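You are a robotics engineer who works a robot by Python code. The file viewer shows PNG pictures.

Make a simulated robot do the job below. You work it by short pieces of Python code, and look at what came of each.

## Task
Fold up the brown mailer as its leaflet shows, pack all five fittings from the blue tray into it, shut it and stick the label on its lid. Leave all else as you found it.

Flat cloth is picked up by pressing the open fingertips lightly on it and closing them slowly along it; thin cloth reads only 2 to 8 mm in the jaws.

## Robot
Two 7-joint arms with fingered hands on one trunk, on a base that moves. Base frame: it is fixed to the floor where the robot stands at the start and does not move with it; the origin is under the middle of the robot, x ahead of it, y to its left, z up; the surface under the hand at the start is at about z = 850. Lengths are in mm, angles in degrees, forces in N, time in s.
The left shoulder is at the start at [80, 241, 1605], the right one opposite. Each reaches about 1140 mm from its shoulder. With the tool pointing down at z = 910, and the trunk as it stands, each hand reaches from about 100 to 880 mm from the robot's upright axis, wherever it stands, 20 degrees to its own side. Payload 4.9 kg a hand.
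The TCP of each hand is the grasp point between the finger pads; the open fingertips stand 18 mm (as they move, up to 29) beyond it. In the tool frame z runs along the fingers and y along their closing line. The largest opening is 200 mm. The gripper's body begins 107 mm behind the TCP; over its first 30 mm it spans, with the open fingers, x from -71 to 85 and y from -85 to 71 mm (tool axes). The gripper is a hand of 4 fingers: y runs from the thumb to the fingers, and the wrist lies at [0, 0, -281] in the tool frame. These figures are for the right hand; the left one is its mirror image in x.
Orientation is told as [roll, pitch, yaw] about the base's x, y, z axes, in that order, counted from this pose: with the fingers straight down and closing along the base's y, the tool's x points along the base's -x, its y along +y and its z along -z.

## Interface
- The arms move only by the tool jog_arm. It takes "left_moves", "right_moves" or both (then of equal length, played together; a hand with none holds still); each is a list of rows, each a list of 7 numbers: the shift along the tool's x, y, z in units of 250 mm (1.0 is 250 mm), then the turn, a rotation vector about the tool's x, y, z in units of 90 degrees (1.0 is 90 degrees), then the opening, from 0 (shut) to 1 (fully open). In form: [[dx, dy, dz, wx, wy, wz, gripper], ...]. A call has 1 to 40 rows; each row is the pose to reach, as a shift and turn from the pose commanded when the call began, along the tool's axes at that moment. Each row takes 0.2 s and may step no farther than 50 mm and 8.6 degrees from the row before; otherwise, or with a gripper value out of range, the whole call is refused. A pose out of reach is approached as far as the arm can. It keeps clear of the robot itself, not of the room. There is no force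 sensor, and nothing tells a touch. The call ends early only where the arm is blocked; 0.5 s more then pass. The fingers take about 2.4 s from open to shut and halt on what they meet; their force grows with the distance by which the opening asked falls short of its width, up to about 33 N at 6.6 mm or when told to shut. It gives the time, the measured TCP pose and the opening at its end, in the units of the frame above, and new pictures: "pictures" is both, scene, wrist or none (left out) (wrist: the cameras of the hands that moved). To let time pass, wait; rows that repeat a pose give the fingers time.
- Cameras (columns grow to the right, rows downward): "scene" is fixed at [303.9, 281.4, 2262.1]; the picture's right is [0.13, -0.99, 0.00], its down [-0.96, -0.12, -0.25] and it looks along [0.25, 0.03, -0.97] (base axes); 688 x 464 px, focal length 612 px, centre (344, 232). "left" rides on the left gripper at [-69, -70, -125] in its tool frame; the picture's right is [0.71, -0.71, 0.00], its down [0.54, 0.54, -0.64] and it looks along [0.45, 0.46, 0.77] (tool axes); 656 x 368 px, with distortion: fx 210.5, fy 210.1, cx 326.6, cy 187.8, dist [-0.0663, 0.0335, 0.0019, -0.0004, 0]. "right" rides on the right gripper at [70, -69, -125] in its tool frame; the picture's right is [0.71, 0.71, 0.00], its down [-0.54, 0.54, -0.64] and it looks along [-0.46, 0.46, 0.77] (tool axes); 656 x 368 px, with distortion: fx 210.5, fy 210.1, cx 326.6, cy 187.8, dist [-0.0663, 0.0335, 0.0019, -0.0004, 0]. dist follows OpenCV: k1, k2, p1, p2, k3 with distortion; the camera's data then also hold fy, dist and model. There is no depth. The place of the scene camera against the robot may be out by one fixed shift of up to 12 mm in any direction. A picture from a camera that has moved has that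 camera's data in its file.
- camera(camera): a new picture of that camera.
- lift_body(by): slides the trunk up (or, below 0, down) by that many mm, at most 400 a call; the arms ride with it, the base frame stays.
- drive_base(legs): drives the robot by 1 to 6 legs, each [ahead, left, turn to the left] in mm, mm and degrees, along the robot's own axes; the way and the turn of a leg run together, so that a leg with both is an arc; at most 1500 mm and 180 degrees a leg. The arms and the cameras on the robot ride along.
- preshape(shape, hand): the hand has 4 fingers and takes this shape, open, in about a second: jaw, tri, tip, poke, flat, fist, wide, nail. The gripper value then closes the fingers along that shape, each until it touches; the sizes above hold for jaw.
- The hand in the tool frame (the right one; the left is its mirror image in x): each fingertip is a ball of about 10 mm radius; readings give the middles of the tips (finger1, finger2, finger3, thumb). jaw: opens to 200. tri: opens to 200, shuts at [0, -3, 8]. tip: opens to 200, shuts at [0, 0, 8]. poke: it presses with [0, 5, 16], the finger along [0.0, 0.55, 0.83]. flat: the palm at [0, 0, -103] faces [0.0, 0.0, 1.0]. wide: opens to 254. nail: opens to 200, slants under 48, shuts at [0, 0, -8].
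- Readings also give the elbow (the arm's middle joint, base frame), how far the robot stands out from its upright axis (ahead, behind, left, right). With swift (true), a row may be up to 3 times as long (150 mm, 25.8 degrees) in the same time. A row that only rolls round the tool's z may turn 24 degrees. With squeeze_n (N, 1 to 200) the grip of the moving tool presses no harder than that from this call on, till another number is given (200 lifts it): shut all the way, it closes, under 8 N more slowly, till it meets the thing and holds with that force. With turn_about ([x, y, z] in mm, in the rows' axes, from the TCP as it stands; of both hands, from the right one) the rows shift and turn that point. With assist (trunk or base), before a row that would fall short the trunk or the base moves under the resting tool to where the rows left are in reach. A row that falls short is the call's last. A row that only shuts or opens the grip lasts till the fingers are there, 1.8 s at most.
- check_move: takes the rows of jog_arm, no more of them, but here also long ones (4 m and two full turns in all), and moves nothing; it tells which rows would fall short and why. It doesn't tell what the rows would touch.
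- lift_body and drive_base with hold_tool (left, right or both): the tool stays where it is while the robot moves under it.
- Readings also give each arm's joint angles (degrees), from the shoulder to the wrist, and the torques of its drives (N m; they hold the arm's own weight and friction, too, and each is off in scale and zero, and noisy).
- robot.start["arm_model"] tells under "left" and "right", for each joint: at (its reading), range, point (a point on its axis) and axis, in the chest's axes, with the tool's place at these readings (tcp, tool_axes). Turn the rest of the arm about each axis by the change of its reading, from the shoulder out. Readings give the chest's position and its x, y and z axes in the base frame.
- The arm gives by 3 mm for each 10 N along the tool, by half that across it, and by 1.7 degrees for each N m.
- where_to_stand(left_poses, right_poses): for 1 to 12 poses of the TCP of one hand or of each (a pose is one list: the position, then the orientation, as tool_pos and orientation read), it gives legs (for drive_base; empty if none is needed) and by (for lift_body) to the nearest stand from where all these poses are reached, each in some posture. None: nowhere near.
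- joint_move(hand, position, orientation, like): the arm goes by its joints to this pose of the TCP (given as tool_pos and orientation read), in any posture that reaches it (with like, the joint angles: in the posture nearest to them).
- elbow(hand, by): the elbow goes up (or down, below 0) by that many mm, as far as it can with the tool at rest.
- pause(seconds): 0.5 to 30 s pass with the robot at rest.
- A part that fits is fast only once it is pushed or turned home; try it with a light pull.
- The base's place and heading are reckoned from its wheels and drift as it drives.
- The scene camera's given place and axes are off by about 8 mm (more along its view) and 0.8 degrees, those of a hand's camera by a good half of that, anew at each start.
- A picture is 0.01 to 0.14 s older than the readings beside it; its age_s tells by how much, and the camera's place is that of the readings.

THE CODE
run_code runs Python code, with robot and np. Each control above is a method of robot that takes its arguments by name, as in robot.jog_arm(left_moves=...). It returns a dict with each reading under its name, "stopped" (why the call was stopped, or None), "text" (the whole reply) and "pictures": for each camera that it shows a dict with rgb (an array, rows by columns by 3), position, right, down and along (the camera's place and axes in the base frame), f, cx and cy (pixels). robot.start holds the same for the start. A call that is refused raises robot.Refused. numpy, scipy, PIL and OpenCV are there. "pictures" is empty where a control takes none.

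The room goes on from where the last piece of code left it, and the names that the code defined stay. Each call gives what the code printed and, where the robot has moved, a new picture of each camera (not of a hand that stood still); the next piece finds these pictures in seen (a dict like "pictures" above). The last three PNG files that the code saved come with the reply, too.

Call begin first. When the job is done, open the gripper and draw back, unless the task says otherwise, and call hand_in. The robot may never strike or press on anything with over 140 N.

Request:
begin()

```text
The code runs in /workdir/runs/start0.
clock: 0.0
left_tool_pos: [590.9, 508.8, 1050.0]
left_orientation: [-0.1, 0.1, 0.1]
left_gripper_width: 200.1
left_shape: jaw
left_fingertips: [[-110.6, -0.4, 8.8], [-0.2, 110.4, 8.5], [110.1, -1.1, 8.0], [-0.6, -110.7, 8.4]]
left_joint angles: [21.0, 18.6, 8.5, 96.9, -2.9, -115.1, 59.7]
left_joint torques: [2.29, 33.14, -1.35, 13.69, 0.23, 0.13, 0.2]
left_elbow: [248.4, 309.2, 1194.1]
right_tool_pos: [661.5, -143.3, 1058.6]
right_orientation: [-0.1, 0.1, 0.1]
right_gripper_width: 199.8
right_shape: jaw
right_fingertips: [[109.2, -0.8, 7.5], [0.8, 108.7, 8.2], [-108.8, -0.4, 7.9], [0.7, -110.2, 8.0]]
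right_joint angles: [-1.9, 20.6, -9.7, 95.1, 3.7, -115.2, -77.4]
right_joint torques: [1.69, 20.18, 1.07, 11.99, -0.13, 0.14, 0.1]
right_elbow: [269.9, -227.4, 1202.9]
trunk travel left (down, up): [-623.0, 217.0]
robot x, y, heading: [1.1, 1.6, 0.1]
stands out: [782.0, 300.0, 629.0, 320.0]
chest position: [6.9, 1.4, 1604.7]
chest axes: [[1.0, 0.0, -0.004], [0.0, 1.0, -0.001], [0.004, 0.001, 1.0]]
at 0 s; pictures: scene, right, left
```

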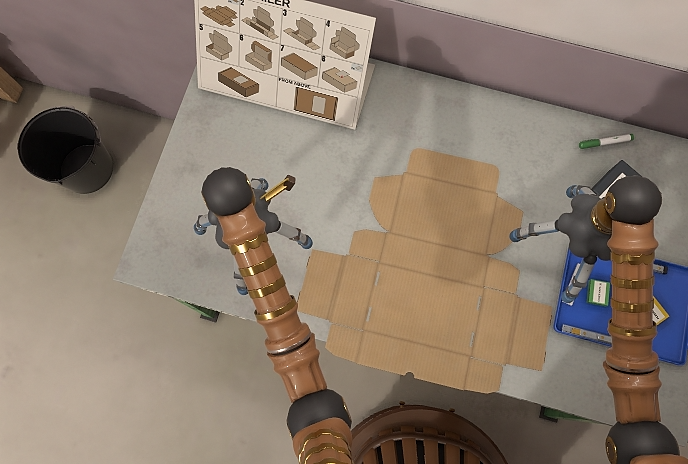

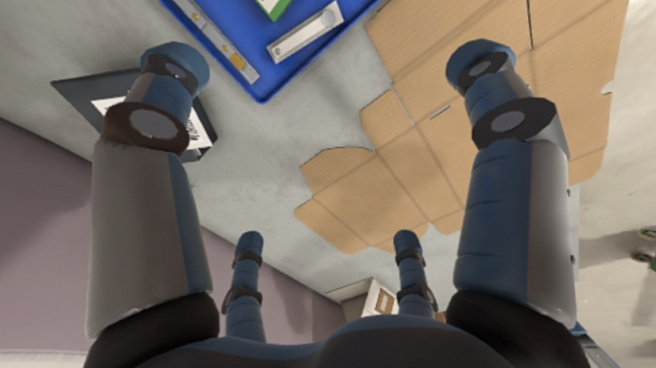

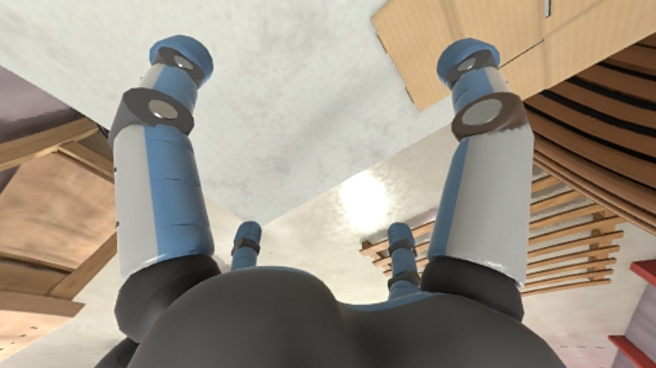

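```python
from PIL import Image
import cv2, json
print(robot.start.keys())
p=robot.start['pictures']['scene']
print({k:v for k,v in p.items() if k!='rgb'})
im=Image.fromarray(p['rgb'])
im.crop((185,0,385,135)).resize((1400,945),Image.LANCZOS).save('a.png')
im.crop((280,130,570,410)).resize((1160,1120),Image.LANCZOS).save('b.png')
print(robot.start['arm_model'])
print(robot.start['text'])
```

```text
dict_keys(['stopped', 'text', 'clock', 'left_tool_pos', 'left_orientation', 'left_gripper_width', 'left_shape', 'left_fingertips', 'left_joint angles', 'left_joint torques', 'left_elbow', 'right_tool_pos', 'right_orientation', 'right_gripper_width', 'right_shape', 'right_fingertips', 'right_joint angles', 'right_joint torques', 'right_elbow', 'trunk travel left (down, up)', 'robot x, y, heading', 'stands out', 'chest position', 'chest axes', 'pictures', 'arm_model'])
{'position': array([ 303.9,  281.4, 2262.1]), 'right': array([ 0.128 , -0.9918,  0.    ]), 'down': array([-0.9601, -0.1239, -0.2507]), 'along': array([ 0.2487,  0.0321, -0.9681]), 'f': 612.0, 'cx': 344.0, 'cy': 232.0, 'age_s': 0.022}
{'left': {'at': [21.04, 18.59, 8.49, 96.91, -2.89, -115.13, 59.67], 'range': [[-107.0, 107.0], [-66.0, 124.0], [-147.0, 147.0], [2.0, 147.0], [-164.0, 164.0], [-115.0, 115.0], [-172.0, 172.0]], 'point': [[73.1, 239.2, 111.0], [73.6, 239.3, 0.7], [114.0, 254.8, -126.3], [242.3, 310.5, -409.4], [361.6, 378.0, -389.8], [580.1, 506.2, -269.0], [580.6, 506.2, -339.0]], 'axis': [[-0.004, -0.001, 1.0], [0.359, -0.9334, 0.0005], [-0.3013, -0.1154, 0.9465], [0.4855, -0.8729, 0.0481], [-0.7785, -0.4567, -0.4306], [0.5049, -0.8632, 0.0026], [-0.0069, -0.001, 1.0]], 'slides': [False, False, False, False, False, False, False], 'tcp': [582.1, 506.4, -549.7], 'tool_axes': [[-1.0, 0.0001, -0.0069],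 [0.0001, 1.0, 0.001], [0.0069, 0.001, -1.0]]}, 'right': {'at': [-1.94, 20.6, -9.7, 95.11, 3.72, -115.22, -77.35], 'range': [[-107.0, 107.0], [-66.0, 124.0], [-147.0, 147.0], [2.0, 147.0], [-164.0, 164.0], [-115.0, 115.0], [-172.0, 172.0]], 'point': [[73.1, -242.7, 110.5], [73.6, -242.6, 0.2], [121.3, -240.8, -125.2], [270.4, -228.5, -403.3], [404.6, -201.2, -383.4], [651.6, -145.8, -262.0], [652.1, -145.7, -332.0]], 'axis': [[0.004, 0.001, -1.0], [0.0339, -0.9994, -0.0009], [0.3554, 0.0129, -0.9346], [0.1908, -0.9798, 0.0591], [0.8798, 0.1974, 0.4325], [0.2187, -0.9758, 0.0006], [0.0069, 0.001, -1.0]], 'slides': [False, False, False, False, False, False, False], 'tcp': [653.5, -145.5, -542.7], 'tool_axes': [[-1.0, 0.0003, -0.0069], [0.0003, 1.0, 0.001], [0.0069, 0.001, -1.0]]}}
clock: 0.0
left_tool_pos: [590.9, 508.8, 1050.0]
left_orientation: [-0.1, 0.1, 0.1]
left_gripper_width: 200.1
left_shape: jaw
left_fingertips: [[-110.6, -0.4, 8.8], [-0.2, 110.4, 8.5], [110.1, -1.1, 8.0], [-0.6, -110.7, 8.4]]
left_joint angles: [21.0, 18.6, 8.5, 96.9, -2.9, -115.1, 59.7]
left_joint torques: [2.29, 33.14, -1.35, 13.69, 0.23, 0.13, 0.2]
left_elbow: [248.4, 309.2, 1194.1]
right_tool_pos: [661.5, -143.3, 1058.6]
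right_orientation: [-0.1, 0.1, 0.1]
right_gripper_width: 199.8
right_shape: jaw
right_fingertips: [[109.2, -0.8, 7.5], [0.8, 108.7, 8.2], [-108.8, -0.4, 7.9], [0.7, -110.2, 8.0]]
right_joint angles: [-1.9, 20.6, -9.7, 95.1, 3.7, -115.2, -77.4]
right_joint torques: [1.69, 20.18, 1.07, 11.99, -0.13, 0.14, 0.1]
right_elbow: [269.9, -227.4, 1202.9]
trunk travel left (down, up): [-623.0, 217.0]
robot x, y, heading: [1.1, 1.6, 0.1]
stands out: [782.0, 300.0, 629.0, 320.0]
chest position: [6.9, 1.4, 1604.7]
chest axes: [[1.0, 0.0, -0.004], [0.0, 1.0, -0.001], [0.004, 0.001, 1.0]]
at 0 s; pictures: a.png, b.png
```

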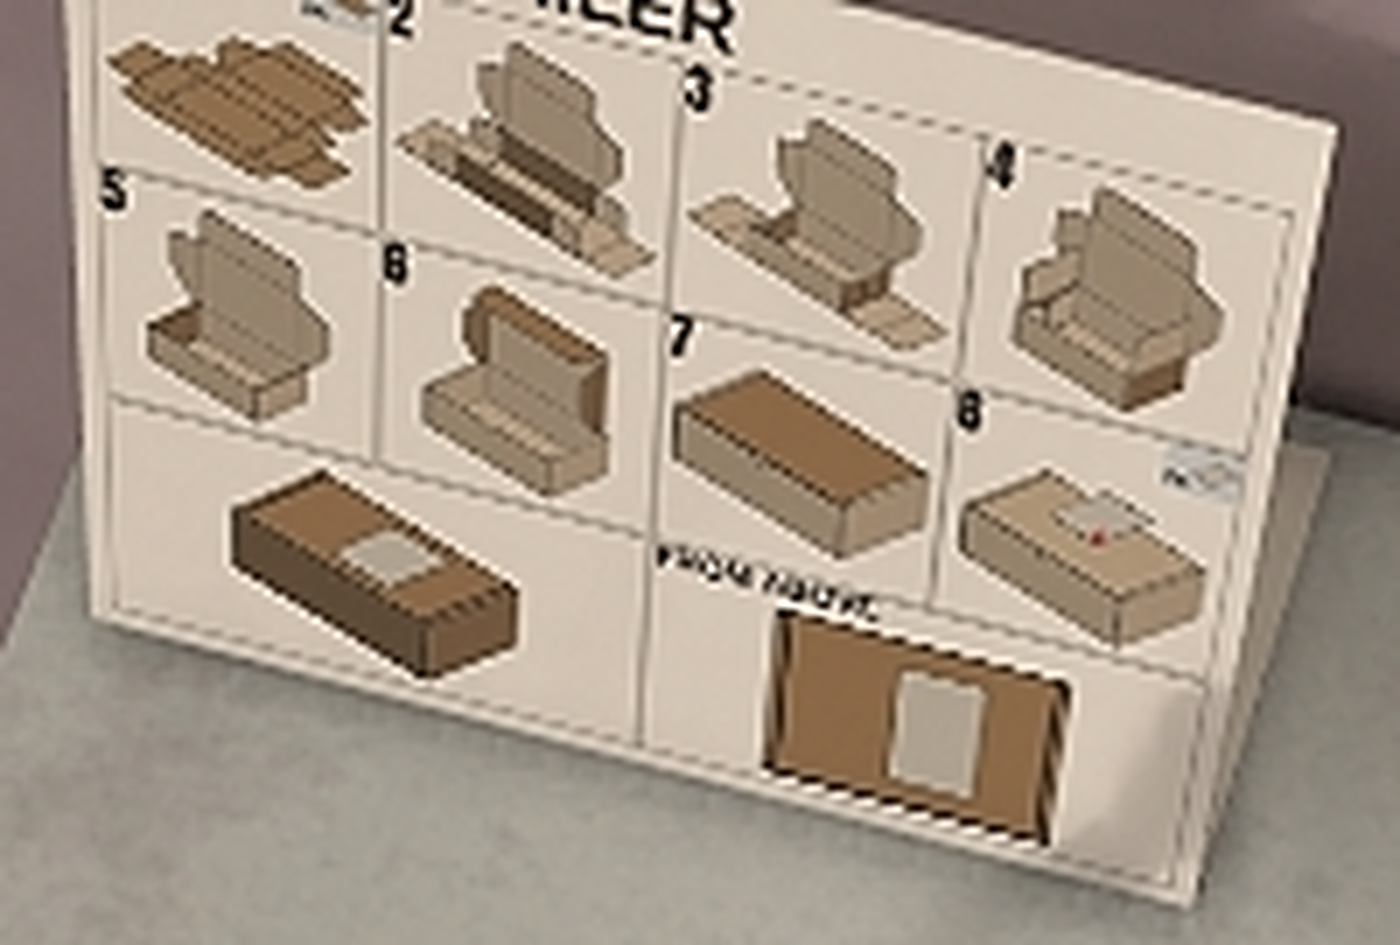

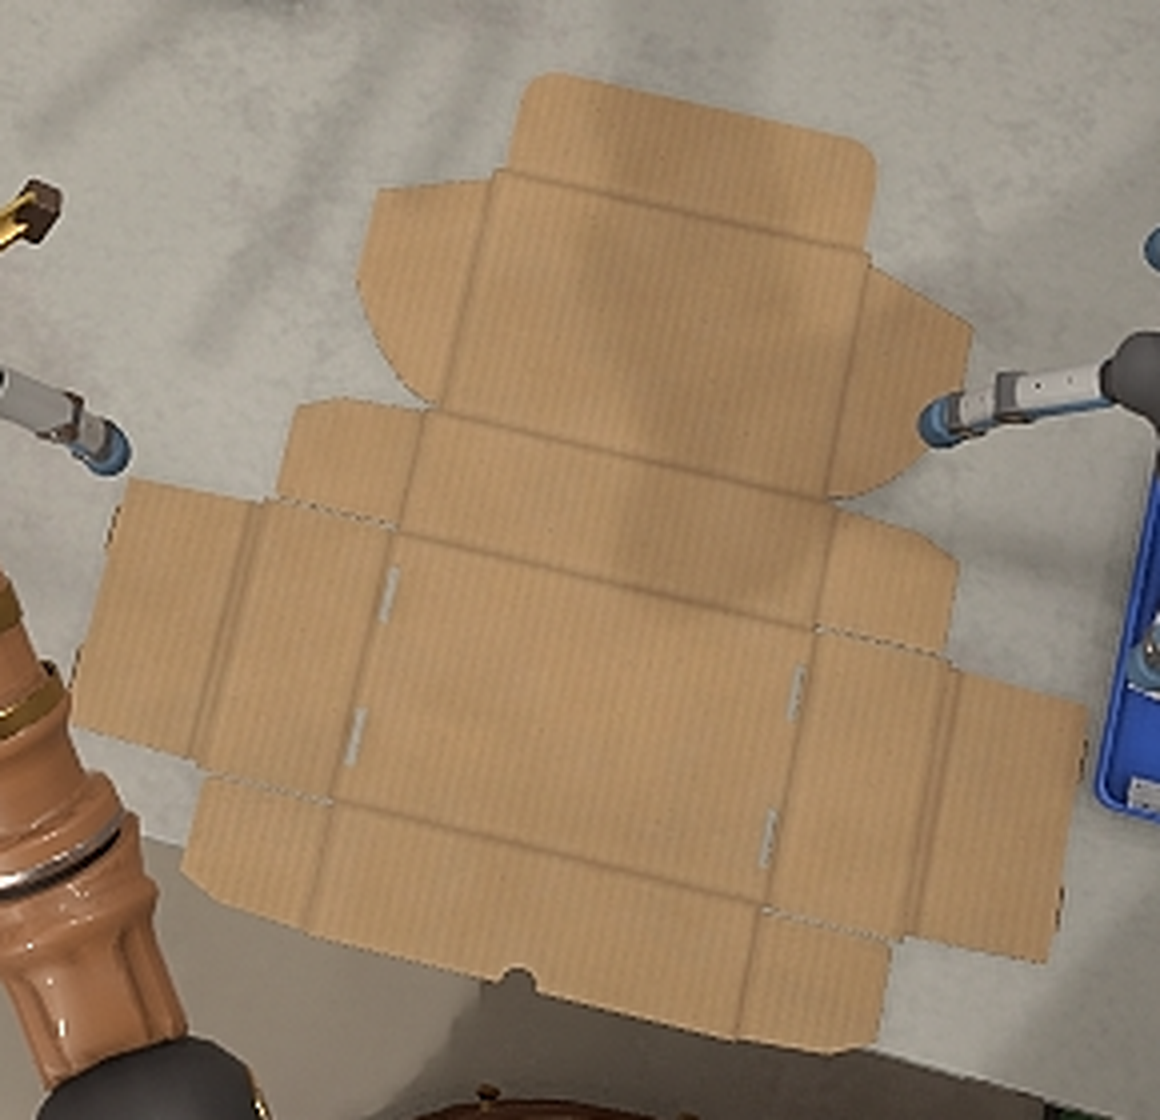

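```python
from scipy.spatial.transform import Rotation as Rot, Slerp
R0=np.diag([-1.,1,-1])
def o2R(o): return Rot.from_euler('xyz',o,degrees=True).as_matrix()@R0
def R2o(R): return Rot.from_matrix(R@R0.T).as_euler('xyz',degrees=True)
def ray(p,u,v):
    if 'dist' in p:
        K=np.array([[p['f'],0,p['cx']],[0,p['fy'],p['cy']],[0,0,1.]])
        x,y=cv2.undistortPointsIter(np.array([[[u,v]]],float),K,np.array(p['dist'],float),None,None,(3,100,1e-9))[0,0]
    else:
        x=(u-p['cx'])/p['f']; y=(v-p['cy'])/p['f']
    d=p['right']*x+p['down']*y+p['along']
    return d/np.linalg.norm(d)
def unp(p,u,v,z=850):
    d=ray(p,u,v); t=(z-p['position'][2])/d[2]; return p['position']+t*d
def proj(p,X):
    X=np.atleast_2d(np.array(X,float))-p['position']
    x=X@p['right']/(X@p['along']); y=X@p['down']/(X@p['along'])
    if 'dist' in p:
        k1,k2,p1,p2,k3=p['dist']; r2=x*x+y*y; f=1+k1*r2+k2*r2**2+k3*r2**3
        x,y=x*f+2*p1*x*y+p2*(r2+2*x*x), y*f+p1*(r2+2*y*y)+2*p2*x*y
        return np.c_[x*p['f']+p['cx'],y*p['fy']+p['cy']]
    return np.c_[x*p['f']+p['cx'],y*p['f']+p['cy']]
S0=robot.start['pictures']['scene']
pts={'baseBL':(398,532),'baseBR':(815,630),'baseFL':(335,802),'baseFR':(765,908),'fwL':(305,932),'fwR':(737,1040),
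'lidBL':(428,410),'lidBR':(835,500),'lidFL':(497,170),'lidFR':(868,253),'tuckL':(528,72),'tuckR':(880,148),
'Lo_b':(130,479),'Lo_f':(70,723),'Ro_b':(1088,708),'Ro_f':(1046,963),'Lm_b':(258,503),'Lm_f':(200,762),'Rm_b':(955,668),'Rm_f':(912,938),
'earFL':(183,872),'earFR':(875,1046),'earBL':(298,407),'earBR':(958,562),'wingL':(378,190),'wingR':(973,326),'table1':(130,840),'table2':(1100,1100)}
for k,(u,v) in pts.items():
    print(k,unp(S0,280+(u+.5)/4-.5,130+(v+.5)/4-.5).round(1))
for k,(u,v) in {'tabFL':(114,278),'leafL':(197,88),'leafR':(355,128),'tabBR':(687,133),'trayFL':(553,335),'pen':(605,142)}.items(): print(k,unp(S0,u,v).round(1))
print({k:v for k,v in robot.start['pictures']['right'].items() if k!='rgb'})
im.crop((520,110,688,400)).resize((840,1450),Image.LANCZOS).save('a.png')
Image.fromarray(robot.start['pictures']['right']['rgb']).resize((1640,920),Image.LANCZOS).save('b.png')
```

```text
baseBL [603.4 236.7 850. ]
baseBR [576.7 -10.7 850. ]
baseFL [442.3 254.6 850. ]
baseFR [414.4   6.  850. ]
fwL [367.8 262.6 850. ]
fwR [340.1  16.  850. ]
lidBL [679.4 227.4 850. ]
lidBR [655.6 -16.9 850. ]
lidFL [835.4 202.4 850. ]
lidFR [811.1 -26.1 850. ]
tuckL [901.7 190.  850. ]
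tuckR [879.7 -28.9 850. ]
Lo_b [614.9 397.6 850. ]
Lo_f [467.6 411.6 850. ]
Ro_b [ 551.4 -170.3  850. ]
Ro_f [ 404.3 -153.2  850. ]
Lm_b [610.2 320.6 850. ]
Lm_f [455.  334.2 850. ]
Rm_b [564.8 -92.8 850. ]
Rm_f [408.4 -77.5 850. ]
earFL [392.1 335.5 850. ]
earFR [346.7 -60.7 850. ]
earBL [671.3 304.5 850. ]
earBR [627.6 -91.  850. ]
wingL [813.2 273.  850. ]
wingR [773.1 -91.7 850. ]
table1 [406.  367.9 850. ]
table2 [ 333.7 -186.5  850. ]
tabFL [487.7 847.3 850. ]
leafL [993.3 746.6 850. ]
leafR [935.8 335.3 850. ]
tabBR [1028.2 -485.5  850. ]
trayFL [ 486.8 -176.3  850. ]
pen [ 977.9 -283.7  850. ]
{'position': array([ 593.4, -211.3, 1181.7]), 'right': array([-7.071e-01,  7.071e-01,  7.000e-04]), 'down': array([0.5427, 0.5421, 0.6416]), 'along': array([ 0.4532,  0.4541, -0.7671]), 'f': 210.5, 'cx': 326.6, 'cy': 187.8, 'fy': 210.1, 'dist': array([-0.0663,  0.0335,  0.0019, -0.0004,  0.    ]), 'model': 'radial', 'age_s': 0.039}
at 0 s; pictures: a.png, b.png
```

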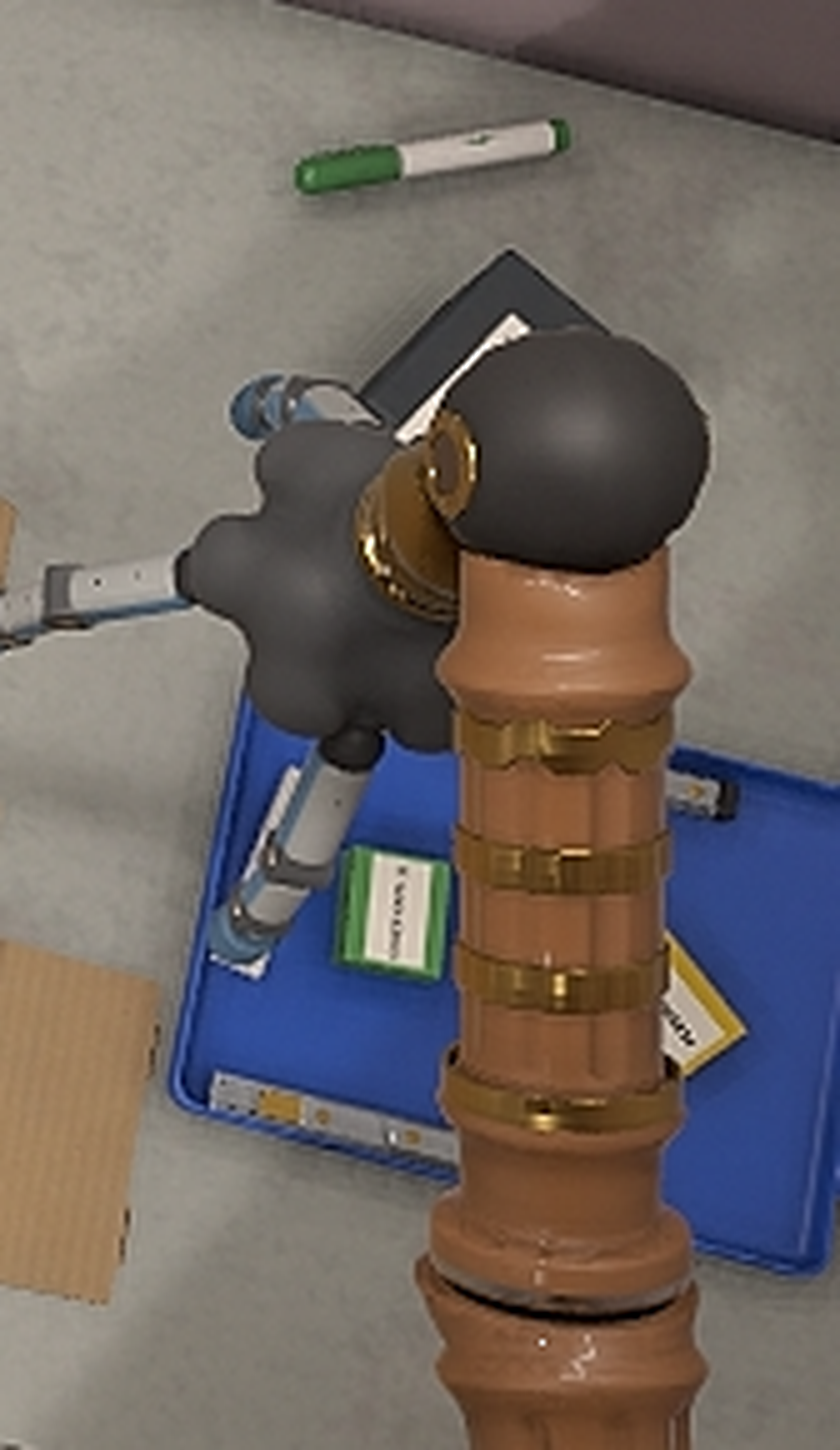

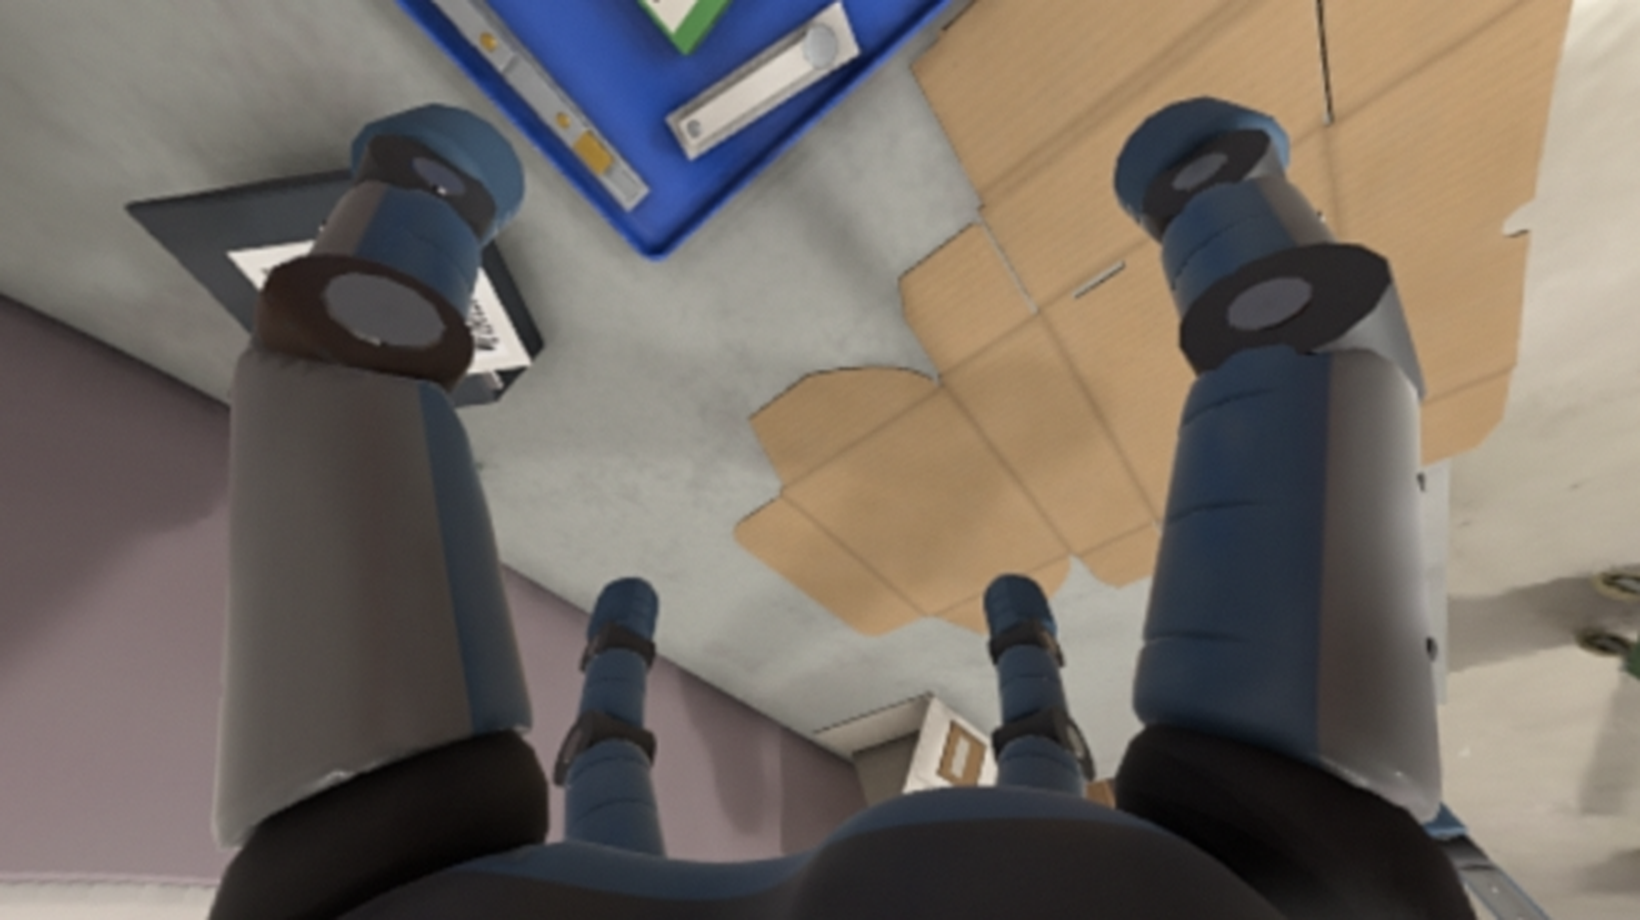

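```python
ST={'last':robot.start}
CMD={h:[np.array(robot.start[h+'_tool_pos'],float),o2R(robot.start[h+'_orientation']),1.0] for h in('left','right')}
def meas(h,r=None):
    r=r or ST['last']; return np.array(r[h+'_tool_pos'],float),o2R(r[h+'_orientation'])
def sync(h):
    p,R=meas(h); CMD[h][0]=p; CMD[h][1]=R
def row(h,p,R,g):
    p0,Rc,_=CMD[h]
    return list(Rc.T@(np.array(p,float)-p0)/250)+list(Rot.from_matrix(Rc.T@R).as_rotvec()/(np.pi/2))+[float(np.clip(g,0,1))]
def interp(a,b,n):
    sl=Slerp([0,1],Rot.from_matrix([a[1],b[1]]))
    return [(np.array(a[0])+(np.array(b[0])-np.array(a[0]))*t,sl(t).as_matrix(),a[2]+(b[2]-a[2])*t) for t in np.arange(1,n+1)/n]
def nsteps(a,b,v,w):
    d=np.linalg.norm(np.array(b[0])-np.array(a[0])); an=np.degrees(Rot.from_matrix(a[1].T@b[1]).magnitude())
    return max(1,int(np.ceil(max(d/v,an/w)-1e-6)))
def fill(prev,w):
    w=list(w)+[None]*(3-len(w))
    return (np.array(prev[0] if w[0] is None else w[0],float), prev[1] if w[1] is None else w[1], prev[2] if w[2] is None else w[2])
def dense(L=None,R=None,v=35,w=7):
    W={'left':L,'right':R}; W={h:x for h,x in W.items() if x is not None}
    prev={h:tuple(CMD[h]) for h in W}; out={h:[] for h in W}
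    for i in range(len(next(iter(W.values())))):
        nx={h:fill(prev[h],W[h][i]) for h in W}
        n=max(nsteps(prev[h],nx[h],v,w) for h in W)
        for h in W: out[h]+=interp(prev[h],nx[h],n)
        prev=nx
    return out
def report(hs=('left','right')):
    r=ST['last']
    for h in hs:
        p,R=meas(h); e=p-CMD[h][0]; a=np.degrees(Rot.from_matrix(R@CMD[h][1].T).as_rotvec())
        print(h,'pos',p.round(1),'o',np.round(r[h+'_orientation'],1),'err',e.round(1),a.round(1),'w',r[h+'_gripper_width'],'q',np.round(r[h+'_joint angles']).astype(int).tolist(),'t',r['clock'])
def move(L=None,R=None,v=35,w=7,pics='none',quiet=False,**kw):
    out=dense(L,R,v,w); n=len(next(iter(out.values())))
    for s in range(0,n,40):
        args={h+'_moves':[row(h,*x) for x in out[h][s:s+40]] for h in out}
        r=robot.jog_arm(pictures=pics if s+40>=n else 'none',**args,**kw); ST['last']=r
        if r['stopped']:
            print('STOPPED:',r['stopped'])
            for h in out: CMD[h][2]=out[h][s:s+40][-1][2]; sync(h)
            report(list(out)); raise RuntimeError('stopped')
        for h in out: CMD[h]=list(out[h][s:s+40][-1])
    if not quiet: report(list(out))
    return r
def check(L=None,R=None,v=60,w=15):
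    out=dense(L,R,v,w); n=len(next(iter(out.values())))
    idx=np.unique(np.linspace(0,n-1,min(n,40)).round().astype(int))
    r=robot.check_move(**{h+'_moves':[row(h,*out[h][i]) for i in idx] for h in out}); print(r['text']); return r
def axes(z,y):
    z=np.array(z,float); z/=np.linalg.norm(z); y=np.array(y,float); y-=z*(y@z); y/=np.linalg.norm(y)
    return np.c_[np.cross(y,z),y,z]
CAMT={}
for h in('left','right'):
    c=robot.start['pictures'][h]; p,R=meas(h)
    CAMT[h]=(R.T@(c['position']-p),R.T@np.c_[c['right'],c['down'],c['along']]); print(CAMT[h])
def save(p,name,box=None,s=2):
    im=Image.fromarray(p['rgb'] if isinstance(p,dict) else p)
    if box: im=im.crop(box)
    im.resize((int(im.width*s),int(im.height*s)),Image.LANCZOS).save(name)
def cam(c): return robot.camera(camera=c)['pictures'][c]
def campose(h,C,look,down):
    a=np.array(look,float)-C; a/=np.linalg.norm(a); d=np.array(down,float); d-=a*(d@a); d/=np.linalg.norm(d)
    Rc=np.c_[np.cross(d,a),d,a]; R=Rc@CAMT[h][1].T
    R=Rot.from_matrix(R).as_matrix()
    return np.array(C)-R@CAMT[h][0],R
for dn in ([0,0,1],[0,0,-1],[0,1,0],[0,-1,0]):
    p,R=campose('left',np.array([740,560,1100.]),[1000,540,970],dn); print(p,R2o(R),R[:,2])
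    check(L=[(p,R)])
```

```text
(array([ -68.45997517,  -69.13981455, -125.89919715]), array([[ 0.70713581,  0.54237568,  0.45367053],
       [-0.70706541,  0.54102442,  0.45533262],
       [ 0.00146825, -0.6427996 ,  0.76609943]]))
(array([  68.43332463,  -68.09557797, -122.86208667]), array([[ 7.05864948e-01, -5.42524685e-01, -4.55330013e-01],
       [ 7.08332894e-01,  5.40029703e-01,  4.54645092e-01],
       [-7.04307639e-04, -6.43491372e-01,  7.65514128e-01]]))
[ 879.00334699  549.01718259 1023.35055611] [  17.03931272   16.43725783 -136.89985903] [ 0.39775941 -0.02910114 -0.91702812]
every row is in reach
left fingertips at the last pose, as now bent (base frame): [[804.0, 475.0, 986.0], [946.0, 464.0, 1048.0], [958.0, 619.0, 1049.0], [816.0, 630.0, 986.0]]
[ 884.7301774   549.15716169 1034.7826817 ] [-108.75983298  -43.4553275    98.66217441] [ 0.96938812 -0.07606406  0.23345436]
left hand would fall short: row 8 (row 8: the arm is stretched; short by 15.0 mm and 6.0 degrees; the last pose is in reach with the trunk moved by -150.0 mm; with assist the robot looks for a place from which the rows are in reach)
left fingertips at the last pose, as now bent (base frame): [[879.0, 626.0, 1114.0], [915.0, 623.0, 963.0], [903.0, 468.0, 962.0], [867.0, 470.0, 1113.0]]
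[ 881.60406593  542.71524371 1029.52152307] [  51.91628504  -58.37935587 -103.44240531] [ 0.64344559 -0.69382748 -0.32339016]
left hand would fall short: row 7 (row 7: the arm is stretched; short by 36.0 mm and 12.0 degrees; the last pose is in reach with the trunk moved by -150.0 mm; with assist the robot looks for a place from which the rows are in reach)
left fingertips at the last pose, as now bent (base frame): [[872.0, 479.0, 1122.0], [968.0, 591.0, 1074.0], [899.0, 592.0, 935.0], [802.0, 480.0, 983.0]]
[ 882.12945845  555.45910057 1028.61171474] [-66.26010432  26.53308358 140.24010885] [ 0.72370193  0.58866229 -0.3601836 ]
every row is in reach
left fingertips at the last pose, as now bent (base frame): [[811.0, 622.0, 978.0], [893.0, 496.0, 937.0], [962.0, 495.0, 1076.0], [880.0, 621.0, 1117.0]]
at 0 s; pictures: scene
```

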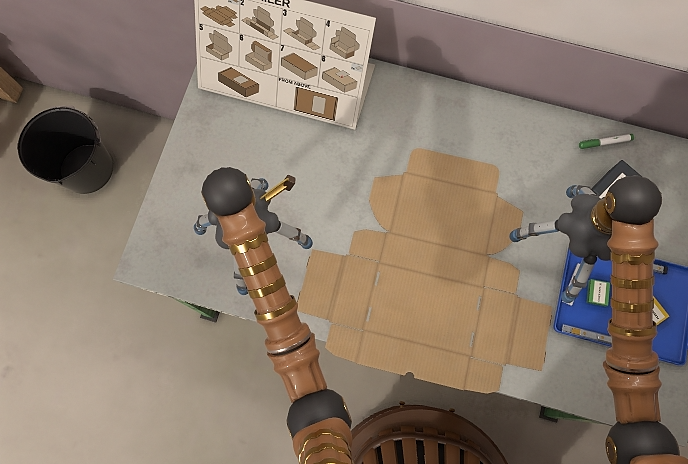

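```python
p,R=campose('left',np.array([700,575,1130.]),[1000,540,960],[0,0,1])
move(L=[(p,R)],R=[([400,-620,1150],o2R([0,0,-30]))],pics='both')
c=cam('left'); save(np.ascontiguousarray(c['rgb'][::-1,::-1]),'a.png',s=2.5)
S1=cam('scene'); save(S1,'b.png',(520,110,688,400),5)
```

```text
left pos [ 833.8  556.4 1048.3] o [  15.    14.6 -139.7] err [-0.7 -2.6  1.8] [-0.  -0.2  0. ] w 200.1 q [35, 40, -15, 61, 19, -81, -73] t 6.0
right pos [ 396.9 -619.8 1148.4] o [  0.1   0.2 -29.8] err [-3.1  0.2 -1.6] [0.2 0.1 0.2] w 199.8 q [107, 79, -106, 117, 73, -80, -47] t 6.0
at 6 s; pictures: scene, right, left, a.png, b.png
```

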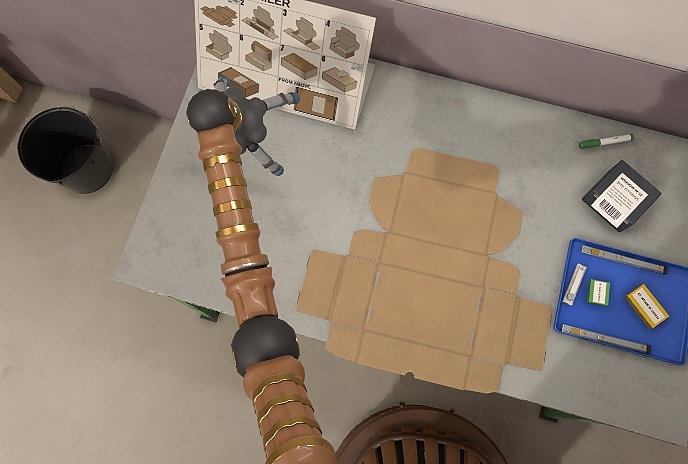

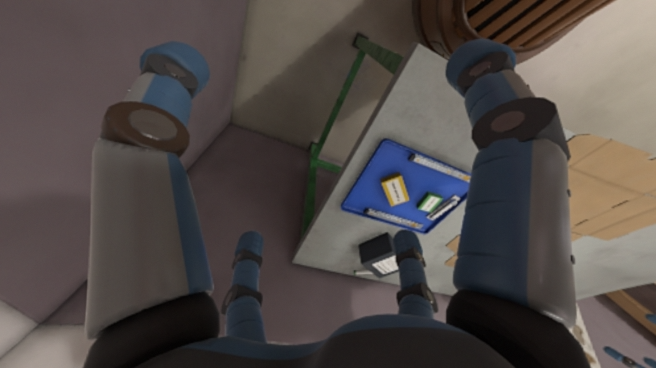

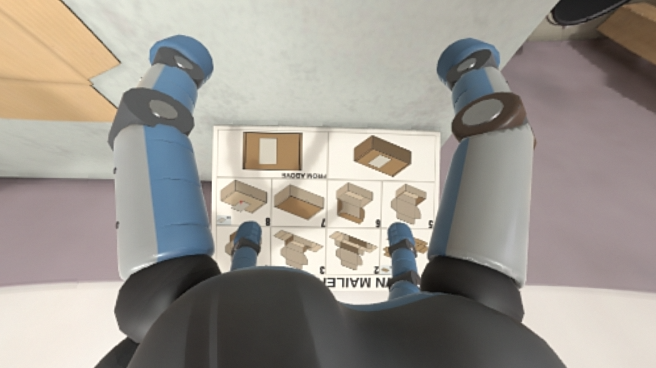

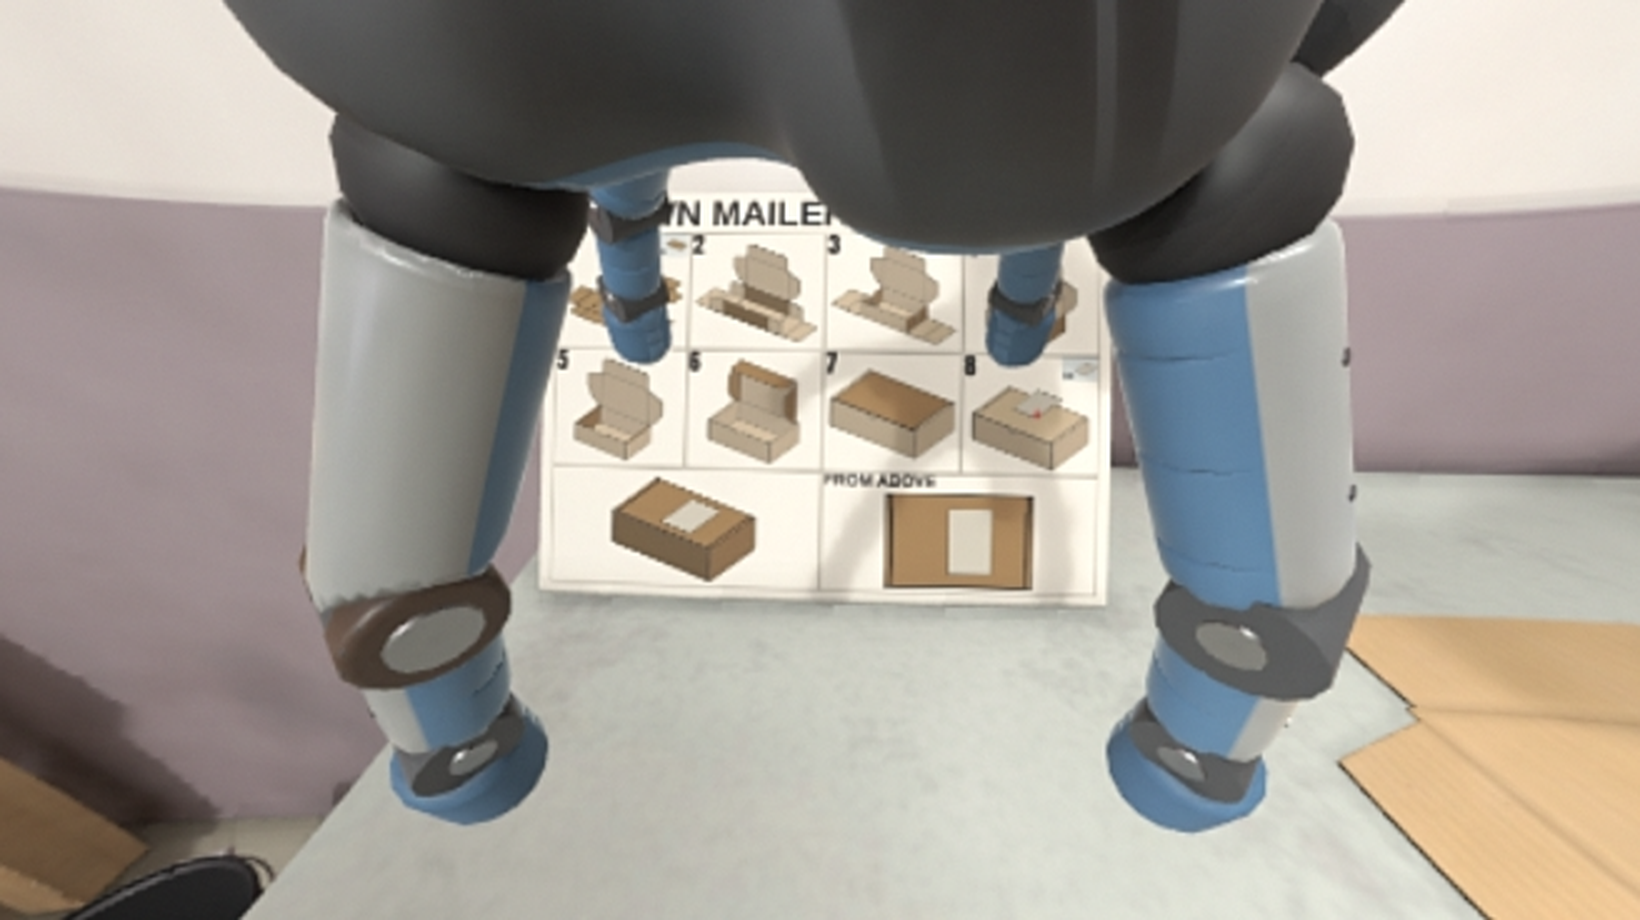

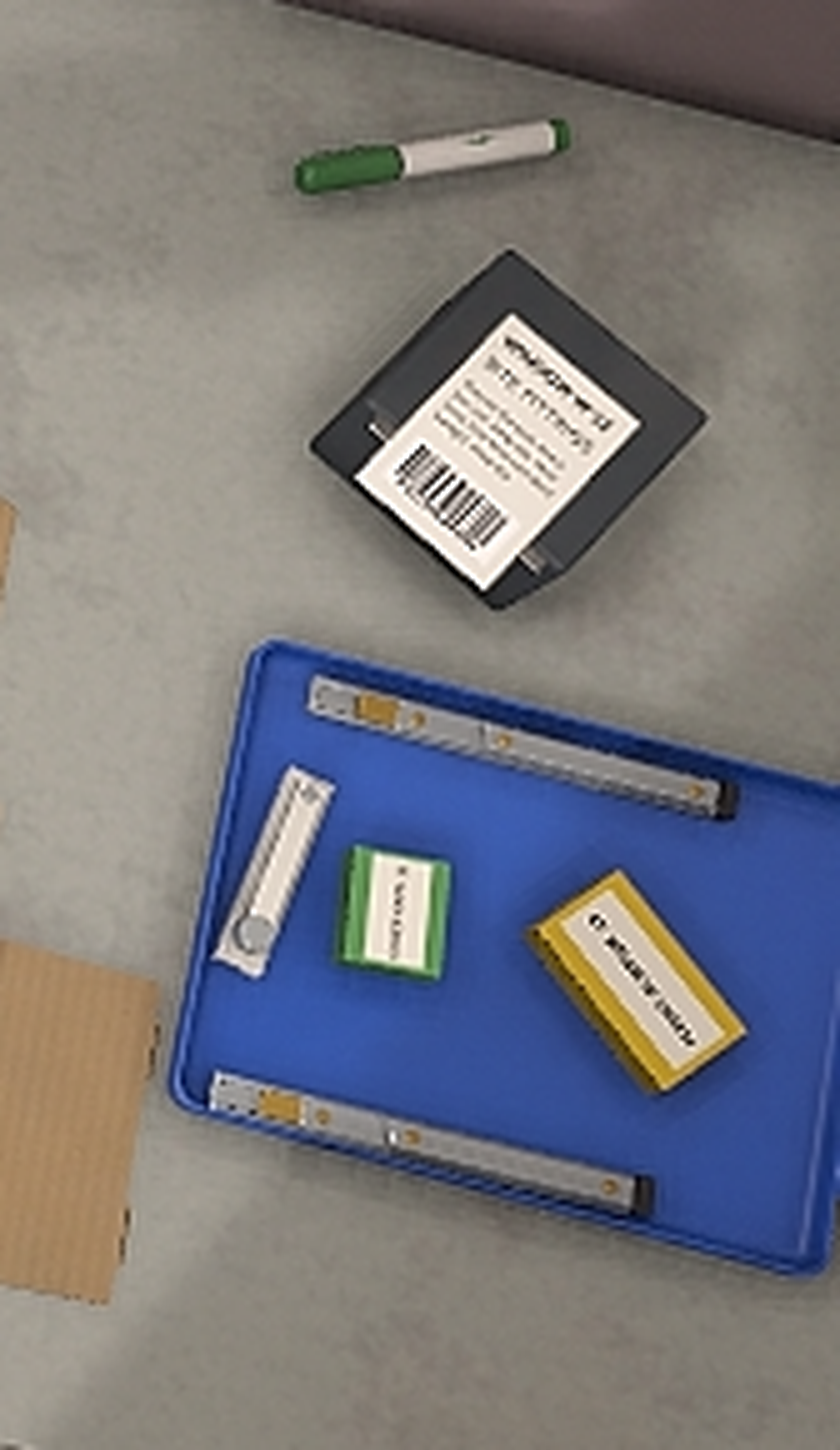

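```python
def tri(obs):
    A=np.zeros((3,3)); b=np.zeros(3)
    for p,u,v in obs:
        d=ray(p,u,v); M=np.eye(3)-np.outer(d,d); A+=M; b+=M@p['position']
    X=np.linalg.solve(A,b)
    return X,[round(float(np.linalg.norm(np.cross(X-p['position'],ray(p,u,v)))),1) for p,u,v in obs]
cL=c
print(tri([(S0,355,128.5),(cL,213,125.5)]),tri([(S0,197.5,88),(cL,440,132)]))
print(tri([(S0,185+683/7,65/7),(cL,655-826/2.5,367-236/2.5)]))
for h in ('left','right'):
    c=seen[h]; p,R=meas(h); print(R.T@(c['position']-p), (R.T@np.c_[c['right'],c['down'],c['along']]).round(4))
for i in range(2):
    r=robot.pause(seconds=0.5); ST['last']=r; report()
```

```text
(array([940.1199638 , 337.05703926, 847.08181705]), [4.3, 4.3]) (array([981.52007154, 737.79625608, 874.14412376]), [0.5, 0.5])
(array([1093.50543026,  522.18619784, 1080.40214788]), [2.6, 2.6])
[ -68.09670305  -70.62861148 -125.5487486 ] [[ 0.7072  0.5414  0.4547]
 [-0.7071  0.5429  0.4532]
 [-0.0016 -0.6421  0.7666]]
[  67.85469442  -67.78242892 -123.98238897] [[ 0.7052 -0.5419 -0.4572]
 [ 0.709   0.5412  0.4523]
 [ 0.0023 -0.6431  0.7657]]
left pos [ 833.   556.8 1047.4] o [  15.    14.5 -139.7] err [-1.5 -2.2  0.9] [-0.1 -0.1  0. ] w 200.1 q [35, 40, -15, 60, 20, -81, -73] t 6.5
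right pos [ 396.9 -619.9 1148.4] o [  0.1   0.2 -29.8] err [-3.1  0.1 -1.6] [0.2 0.1 0.2] w 199.8 q [107, 79, -106, 117, 73, -80, -47] t 6.5
left pos [ 832.9  556.8 1047.5] o [  15.    14.6 -139.7] err [-1.6 -2.2  1. ] [-0.  -0.2  0. ] w 200.1 q [35, 40, -15, 60, 20, -81, -73] t 7.0
right pos [ 396.8 -619.8 1148.4] o [  0.1   0.2 -29.8] err [-3.2  0.2 -1.6] [0.2 0.1 0.2] w 199.8 q [107, 79, -106, 117, 73, -80, -47] t 7.0
at 7 s; pictures: scene
```

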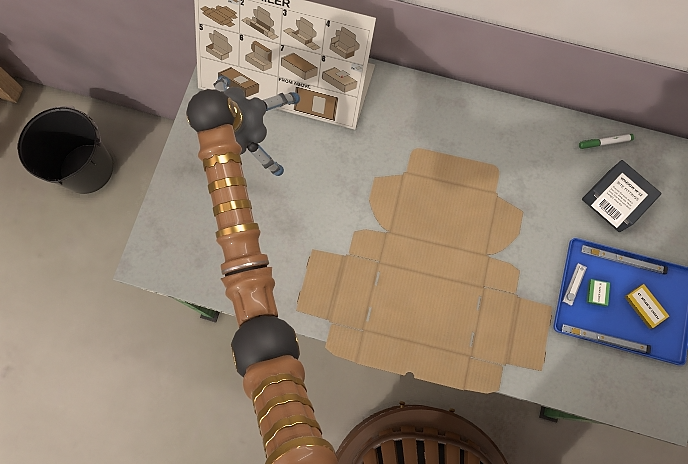

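```python
p,R=campose('left',np.array([820,560,1130.]),[1100,525,1075],[0,0,1])
r=check(L=[(p,R)])
move(L=[(p,R)])
c=cam('left'); cL2=c; save(np.ascontiguousarray(c['rgb'][::-1,::-1]),'a.png',(150,100,510,368),4)
```

```text
every row is in reach
left fingertips at the last pose, as now bent (base frame): [[907.0, 468.0, 1039.0], [1027.0, 453.0, 1137.0], [1047.0, 607.0, 1138.0], [927.0, 623.0, 1040.0]]
left pos [ 971.7  539.4 1095. ] o [  29.4   26.5 -135.3] err [-1.9 -1.1  1.7] [ 0.2  0.2 -0.2] w 200.1 q [28, 50, -11, 42, 29, -58, -79] t 9.0
at 9 s; pictures: scene, left, a.png
```

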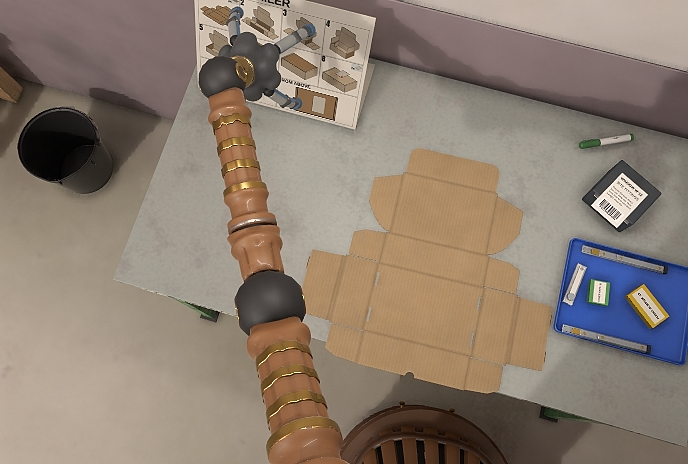

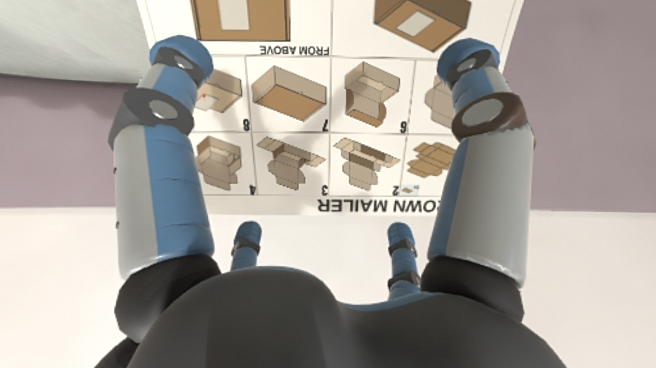

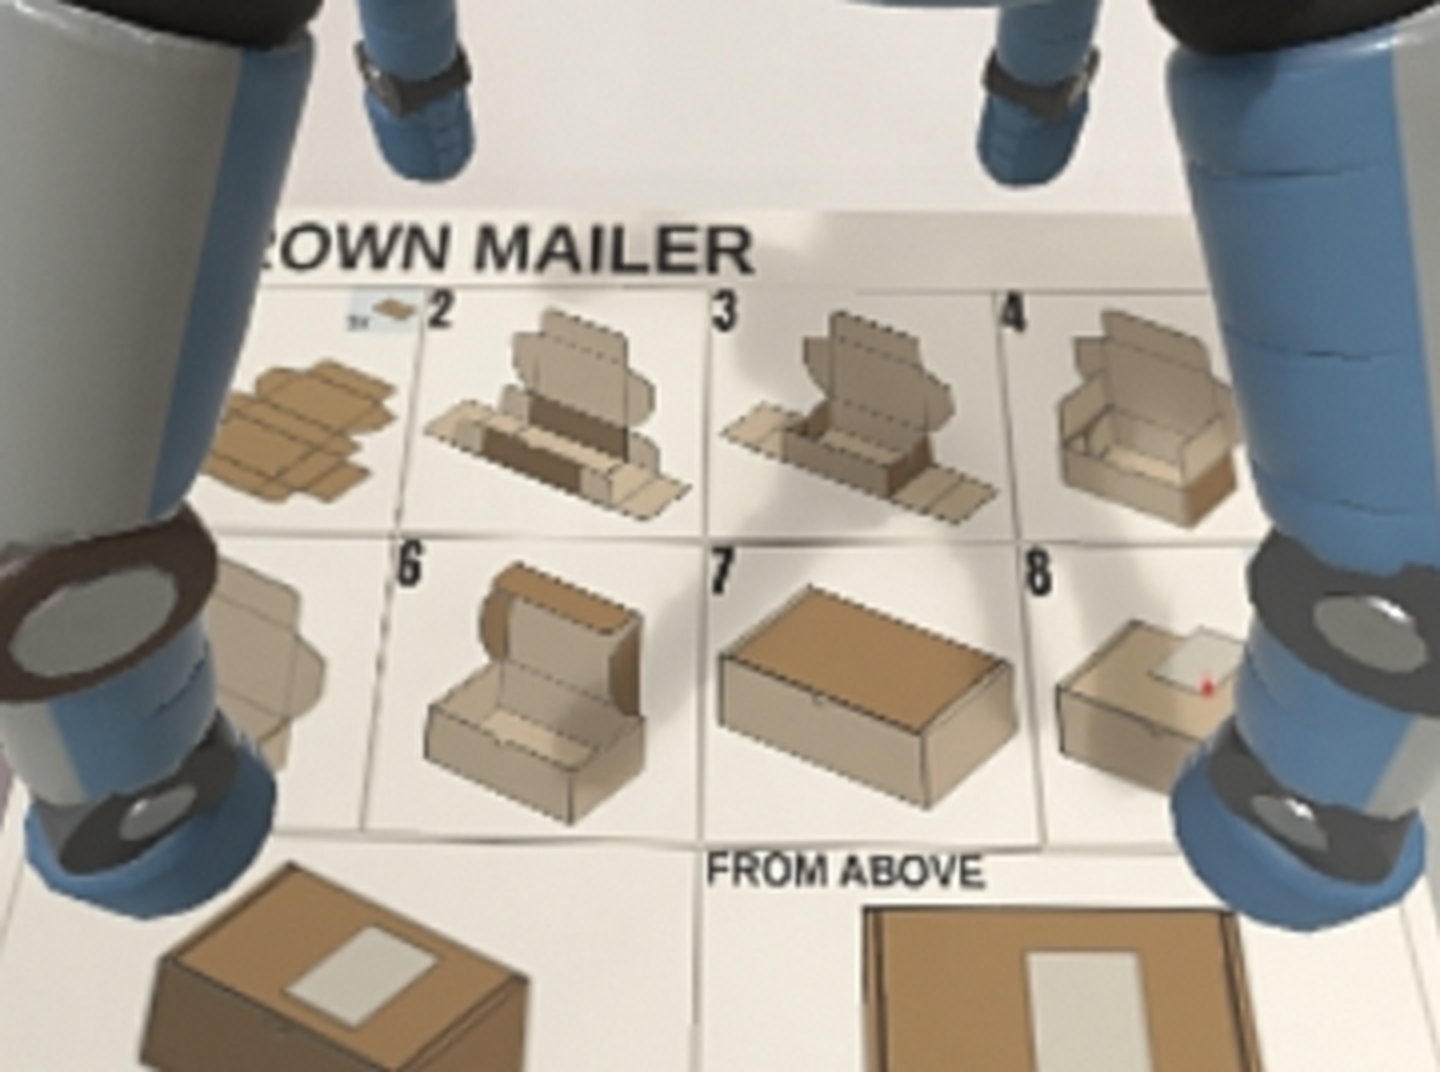

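```python
move(L=[([800,560,1120],o2R([0,0,-120]))])
Rh=axes([1,-0.3,0.0],[0.3,1,0])
check(L=[([850,400,1300],o2R([0,-40,-60])),([850,300,1500],Rh)])
move(L=[([850,400,1300],o2R([0,-40,-60])),([850,300,1500],Rh)])
def shape(h,s):
    r=robot.preshape(shape=s,hand=h); ST['last']=r; CMD[h][2]=1.0; return r
def grip(h,g,**kw):
    r=move(**{h[0].upper():[(None,None,g)]},quiet=True,**kw); return r
print(cam('scene').keys())
```

```text
left pos [ 798.3  557.3 1122.4] o [  -0.2    0.3 -120. ] err [-1.7 -2.7  2.4] [0.4 0.  0. ] w 200.1 q [30, 51, -15, 53, 11, -103, -48] t 11.0
every row is in reach
left fingertips at the last pose, as now bent (base frame): [[855.0, 295.0, 1611.0], [887.0, 400.0, 1501.0], [855.0, 295.0, 1391.0], [823.0, 190.0, 1501.0]]
left pos [ 848.6  298.8 1501.9] o [ 101.   -89.9 -117.6] err [-1.4 -1.2  1.9] [ 0.1 -0.   0.1] w 200.1 q [-16, 29, 38, 116, 38, -67, 52] t 15.7
dict_keys(['position', 'right', 'down', 'along', 'f', 'cx', 'cy', 'age_s', 'rgb'])
at 16 s; pictures: scene, left
```

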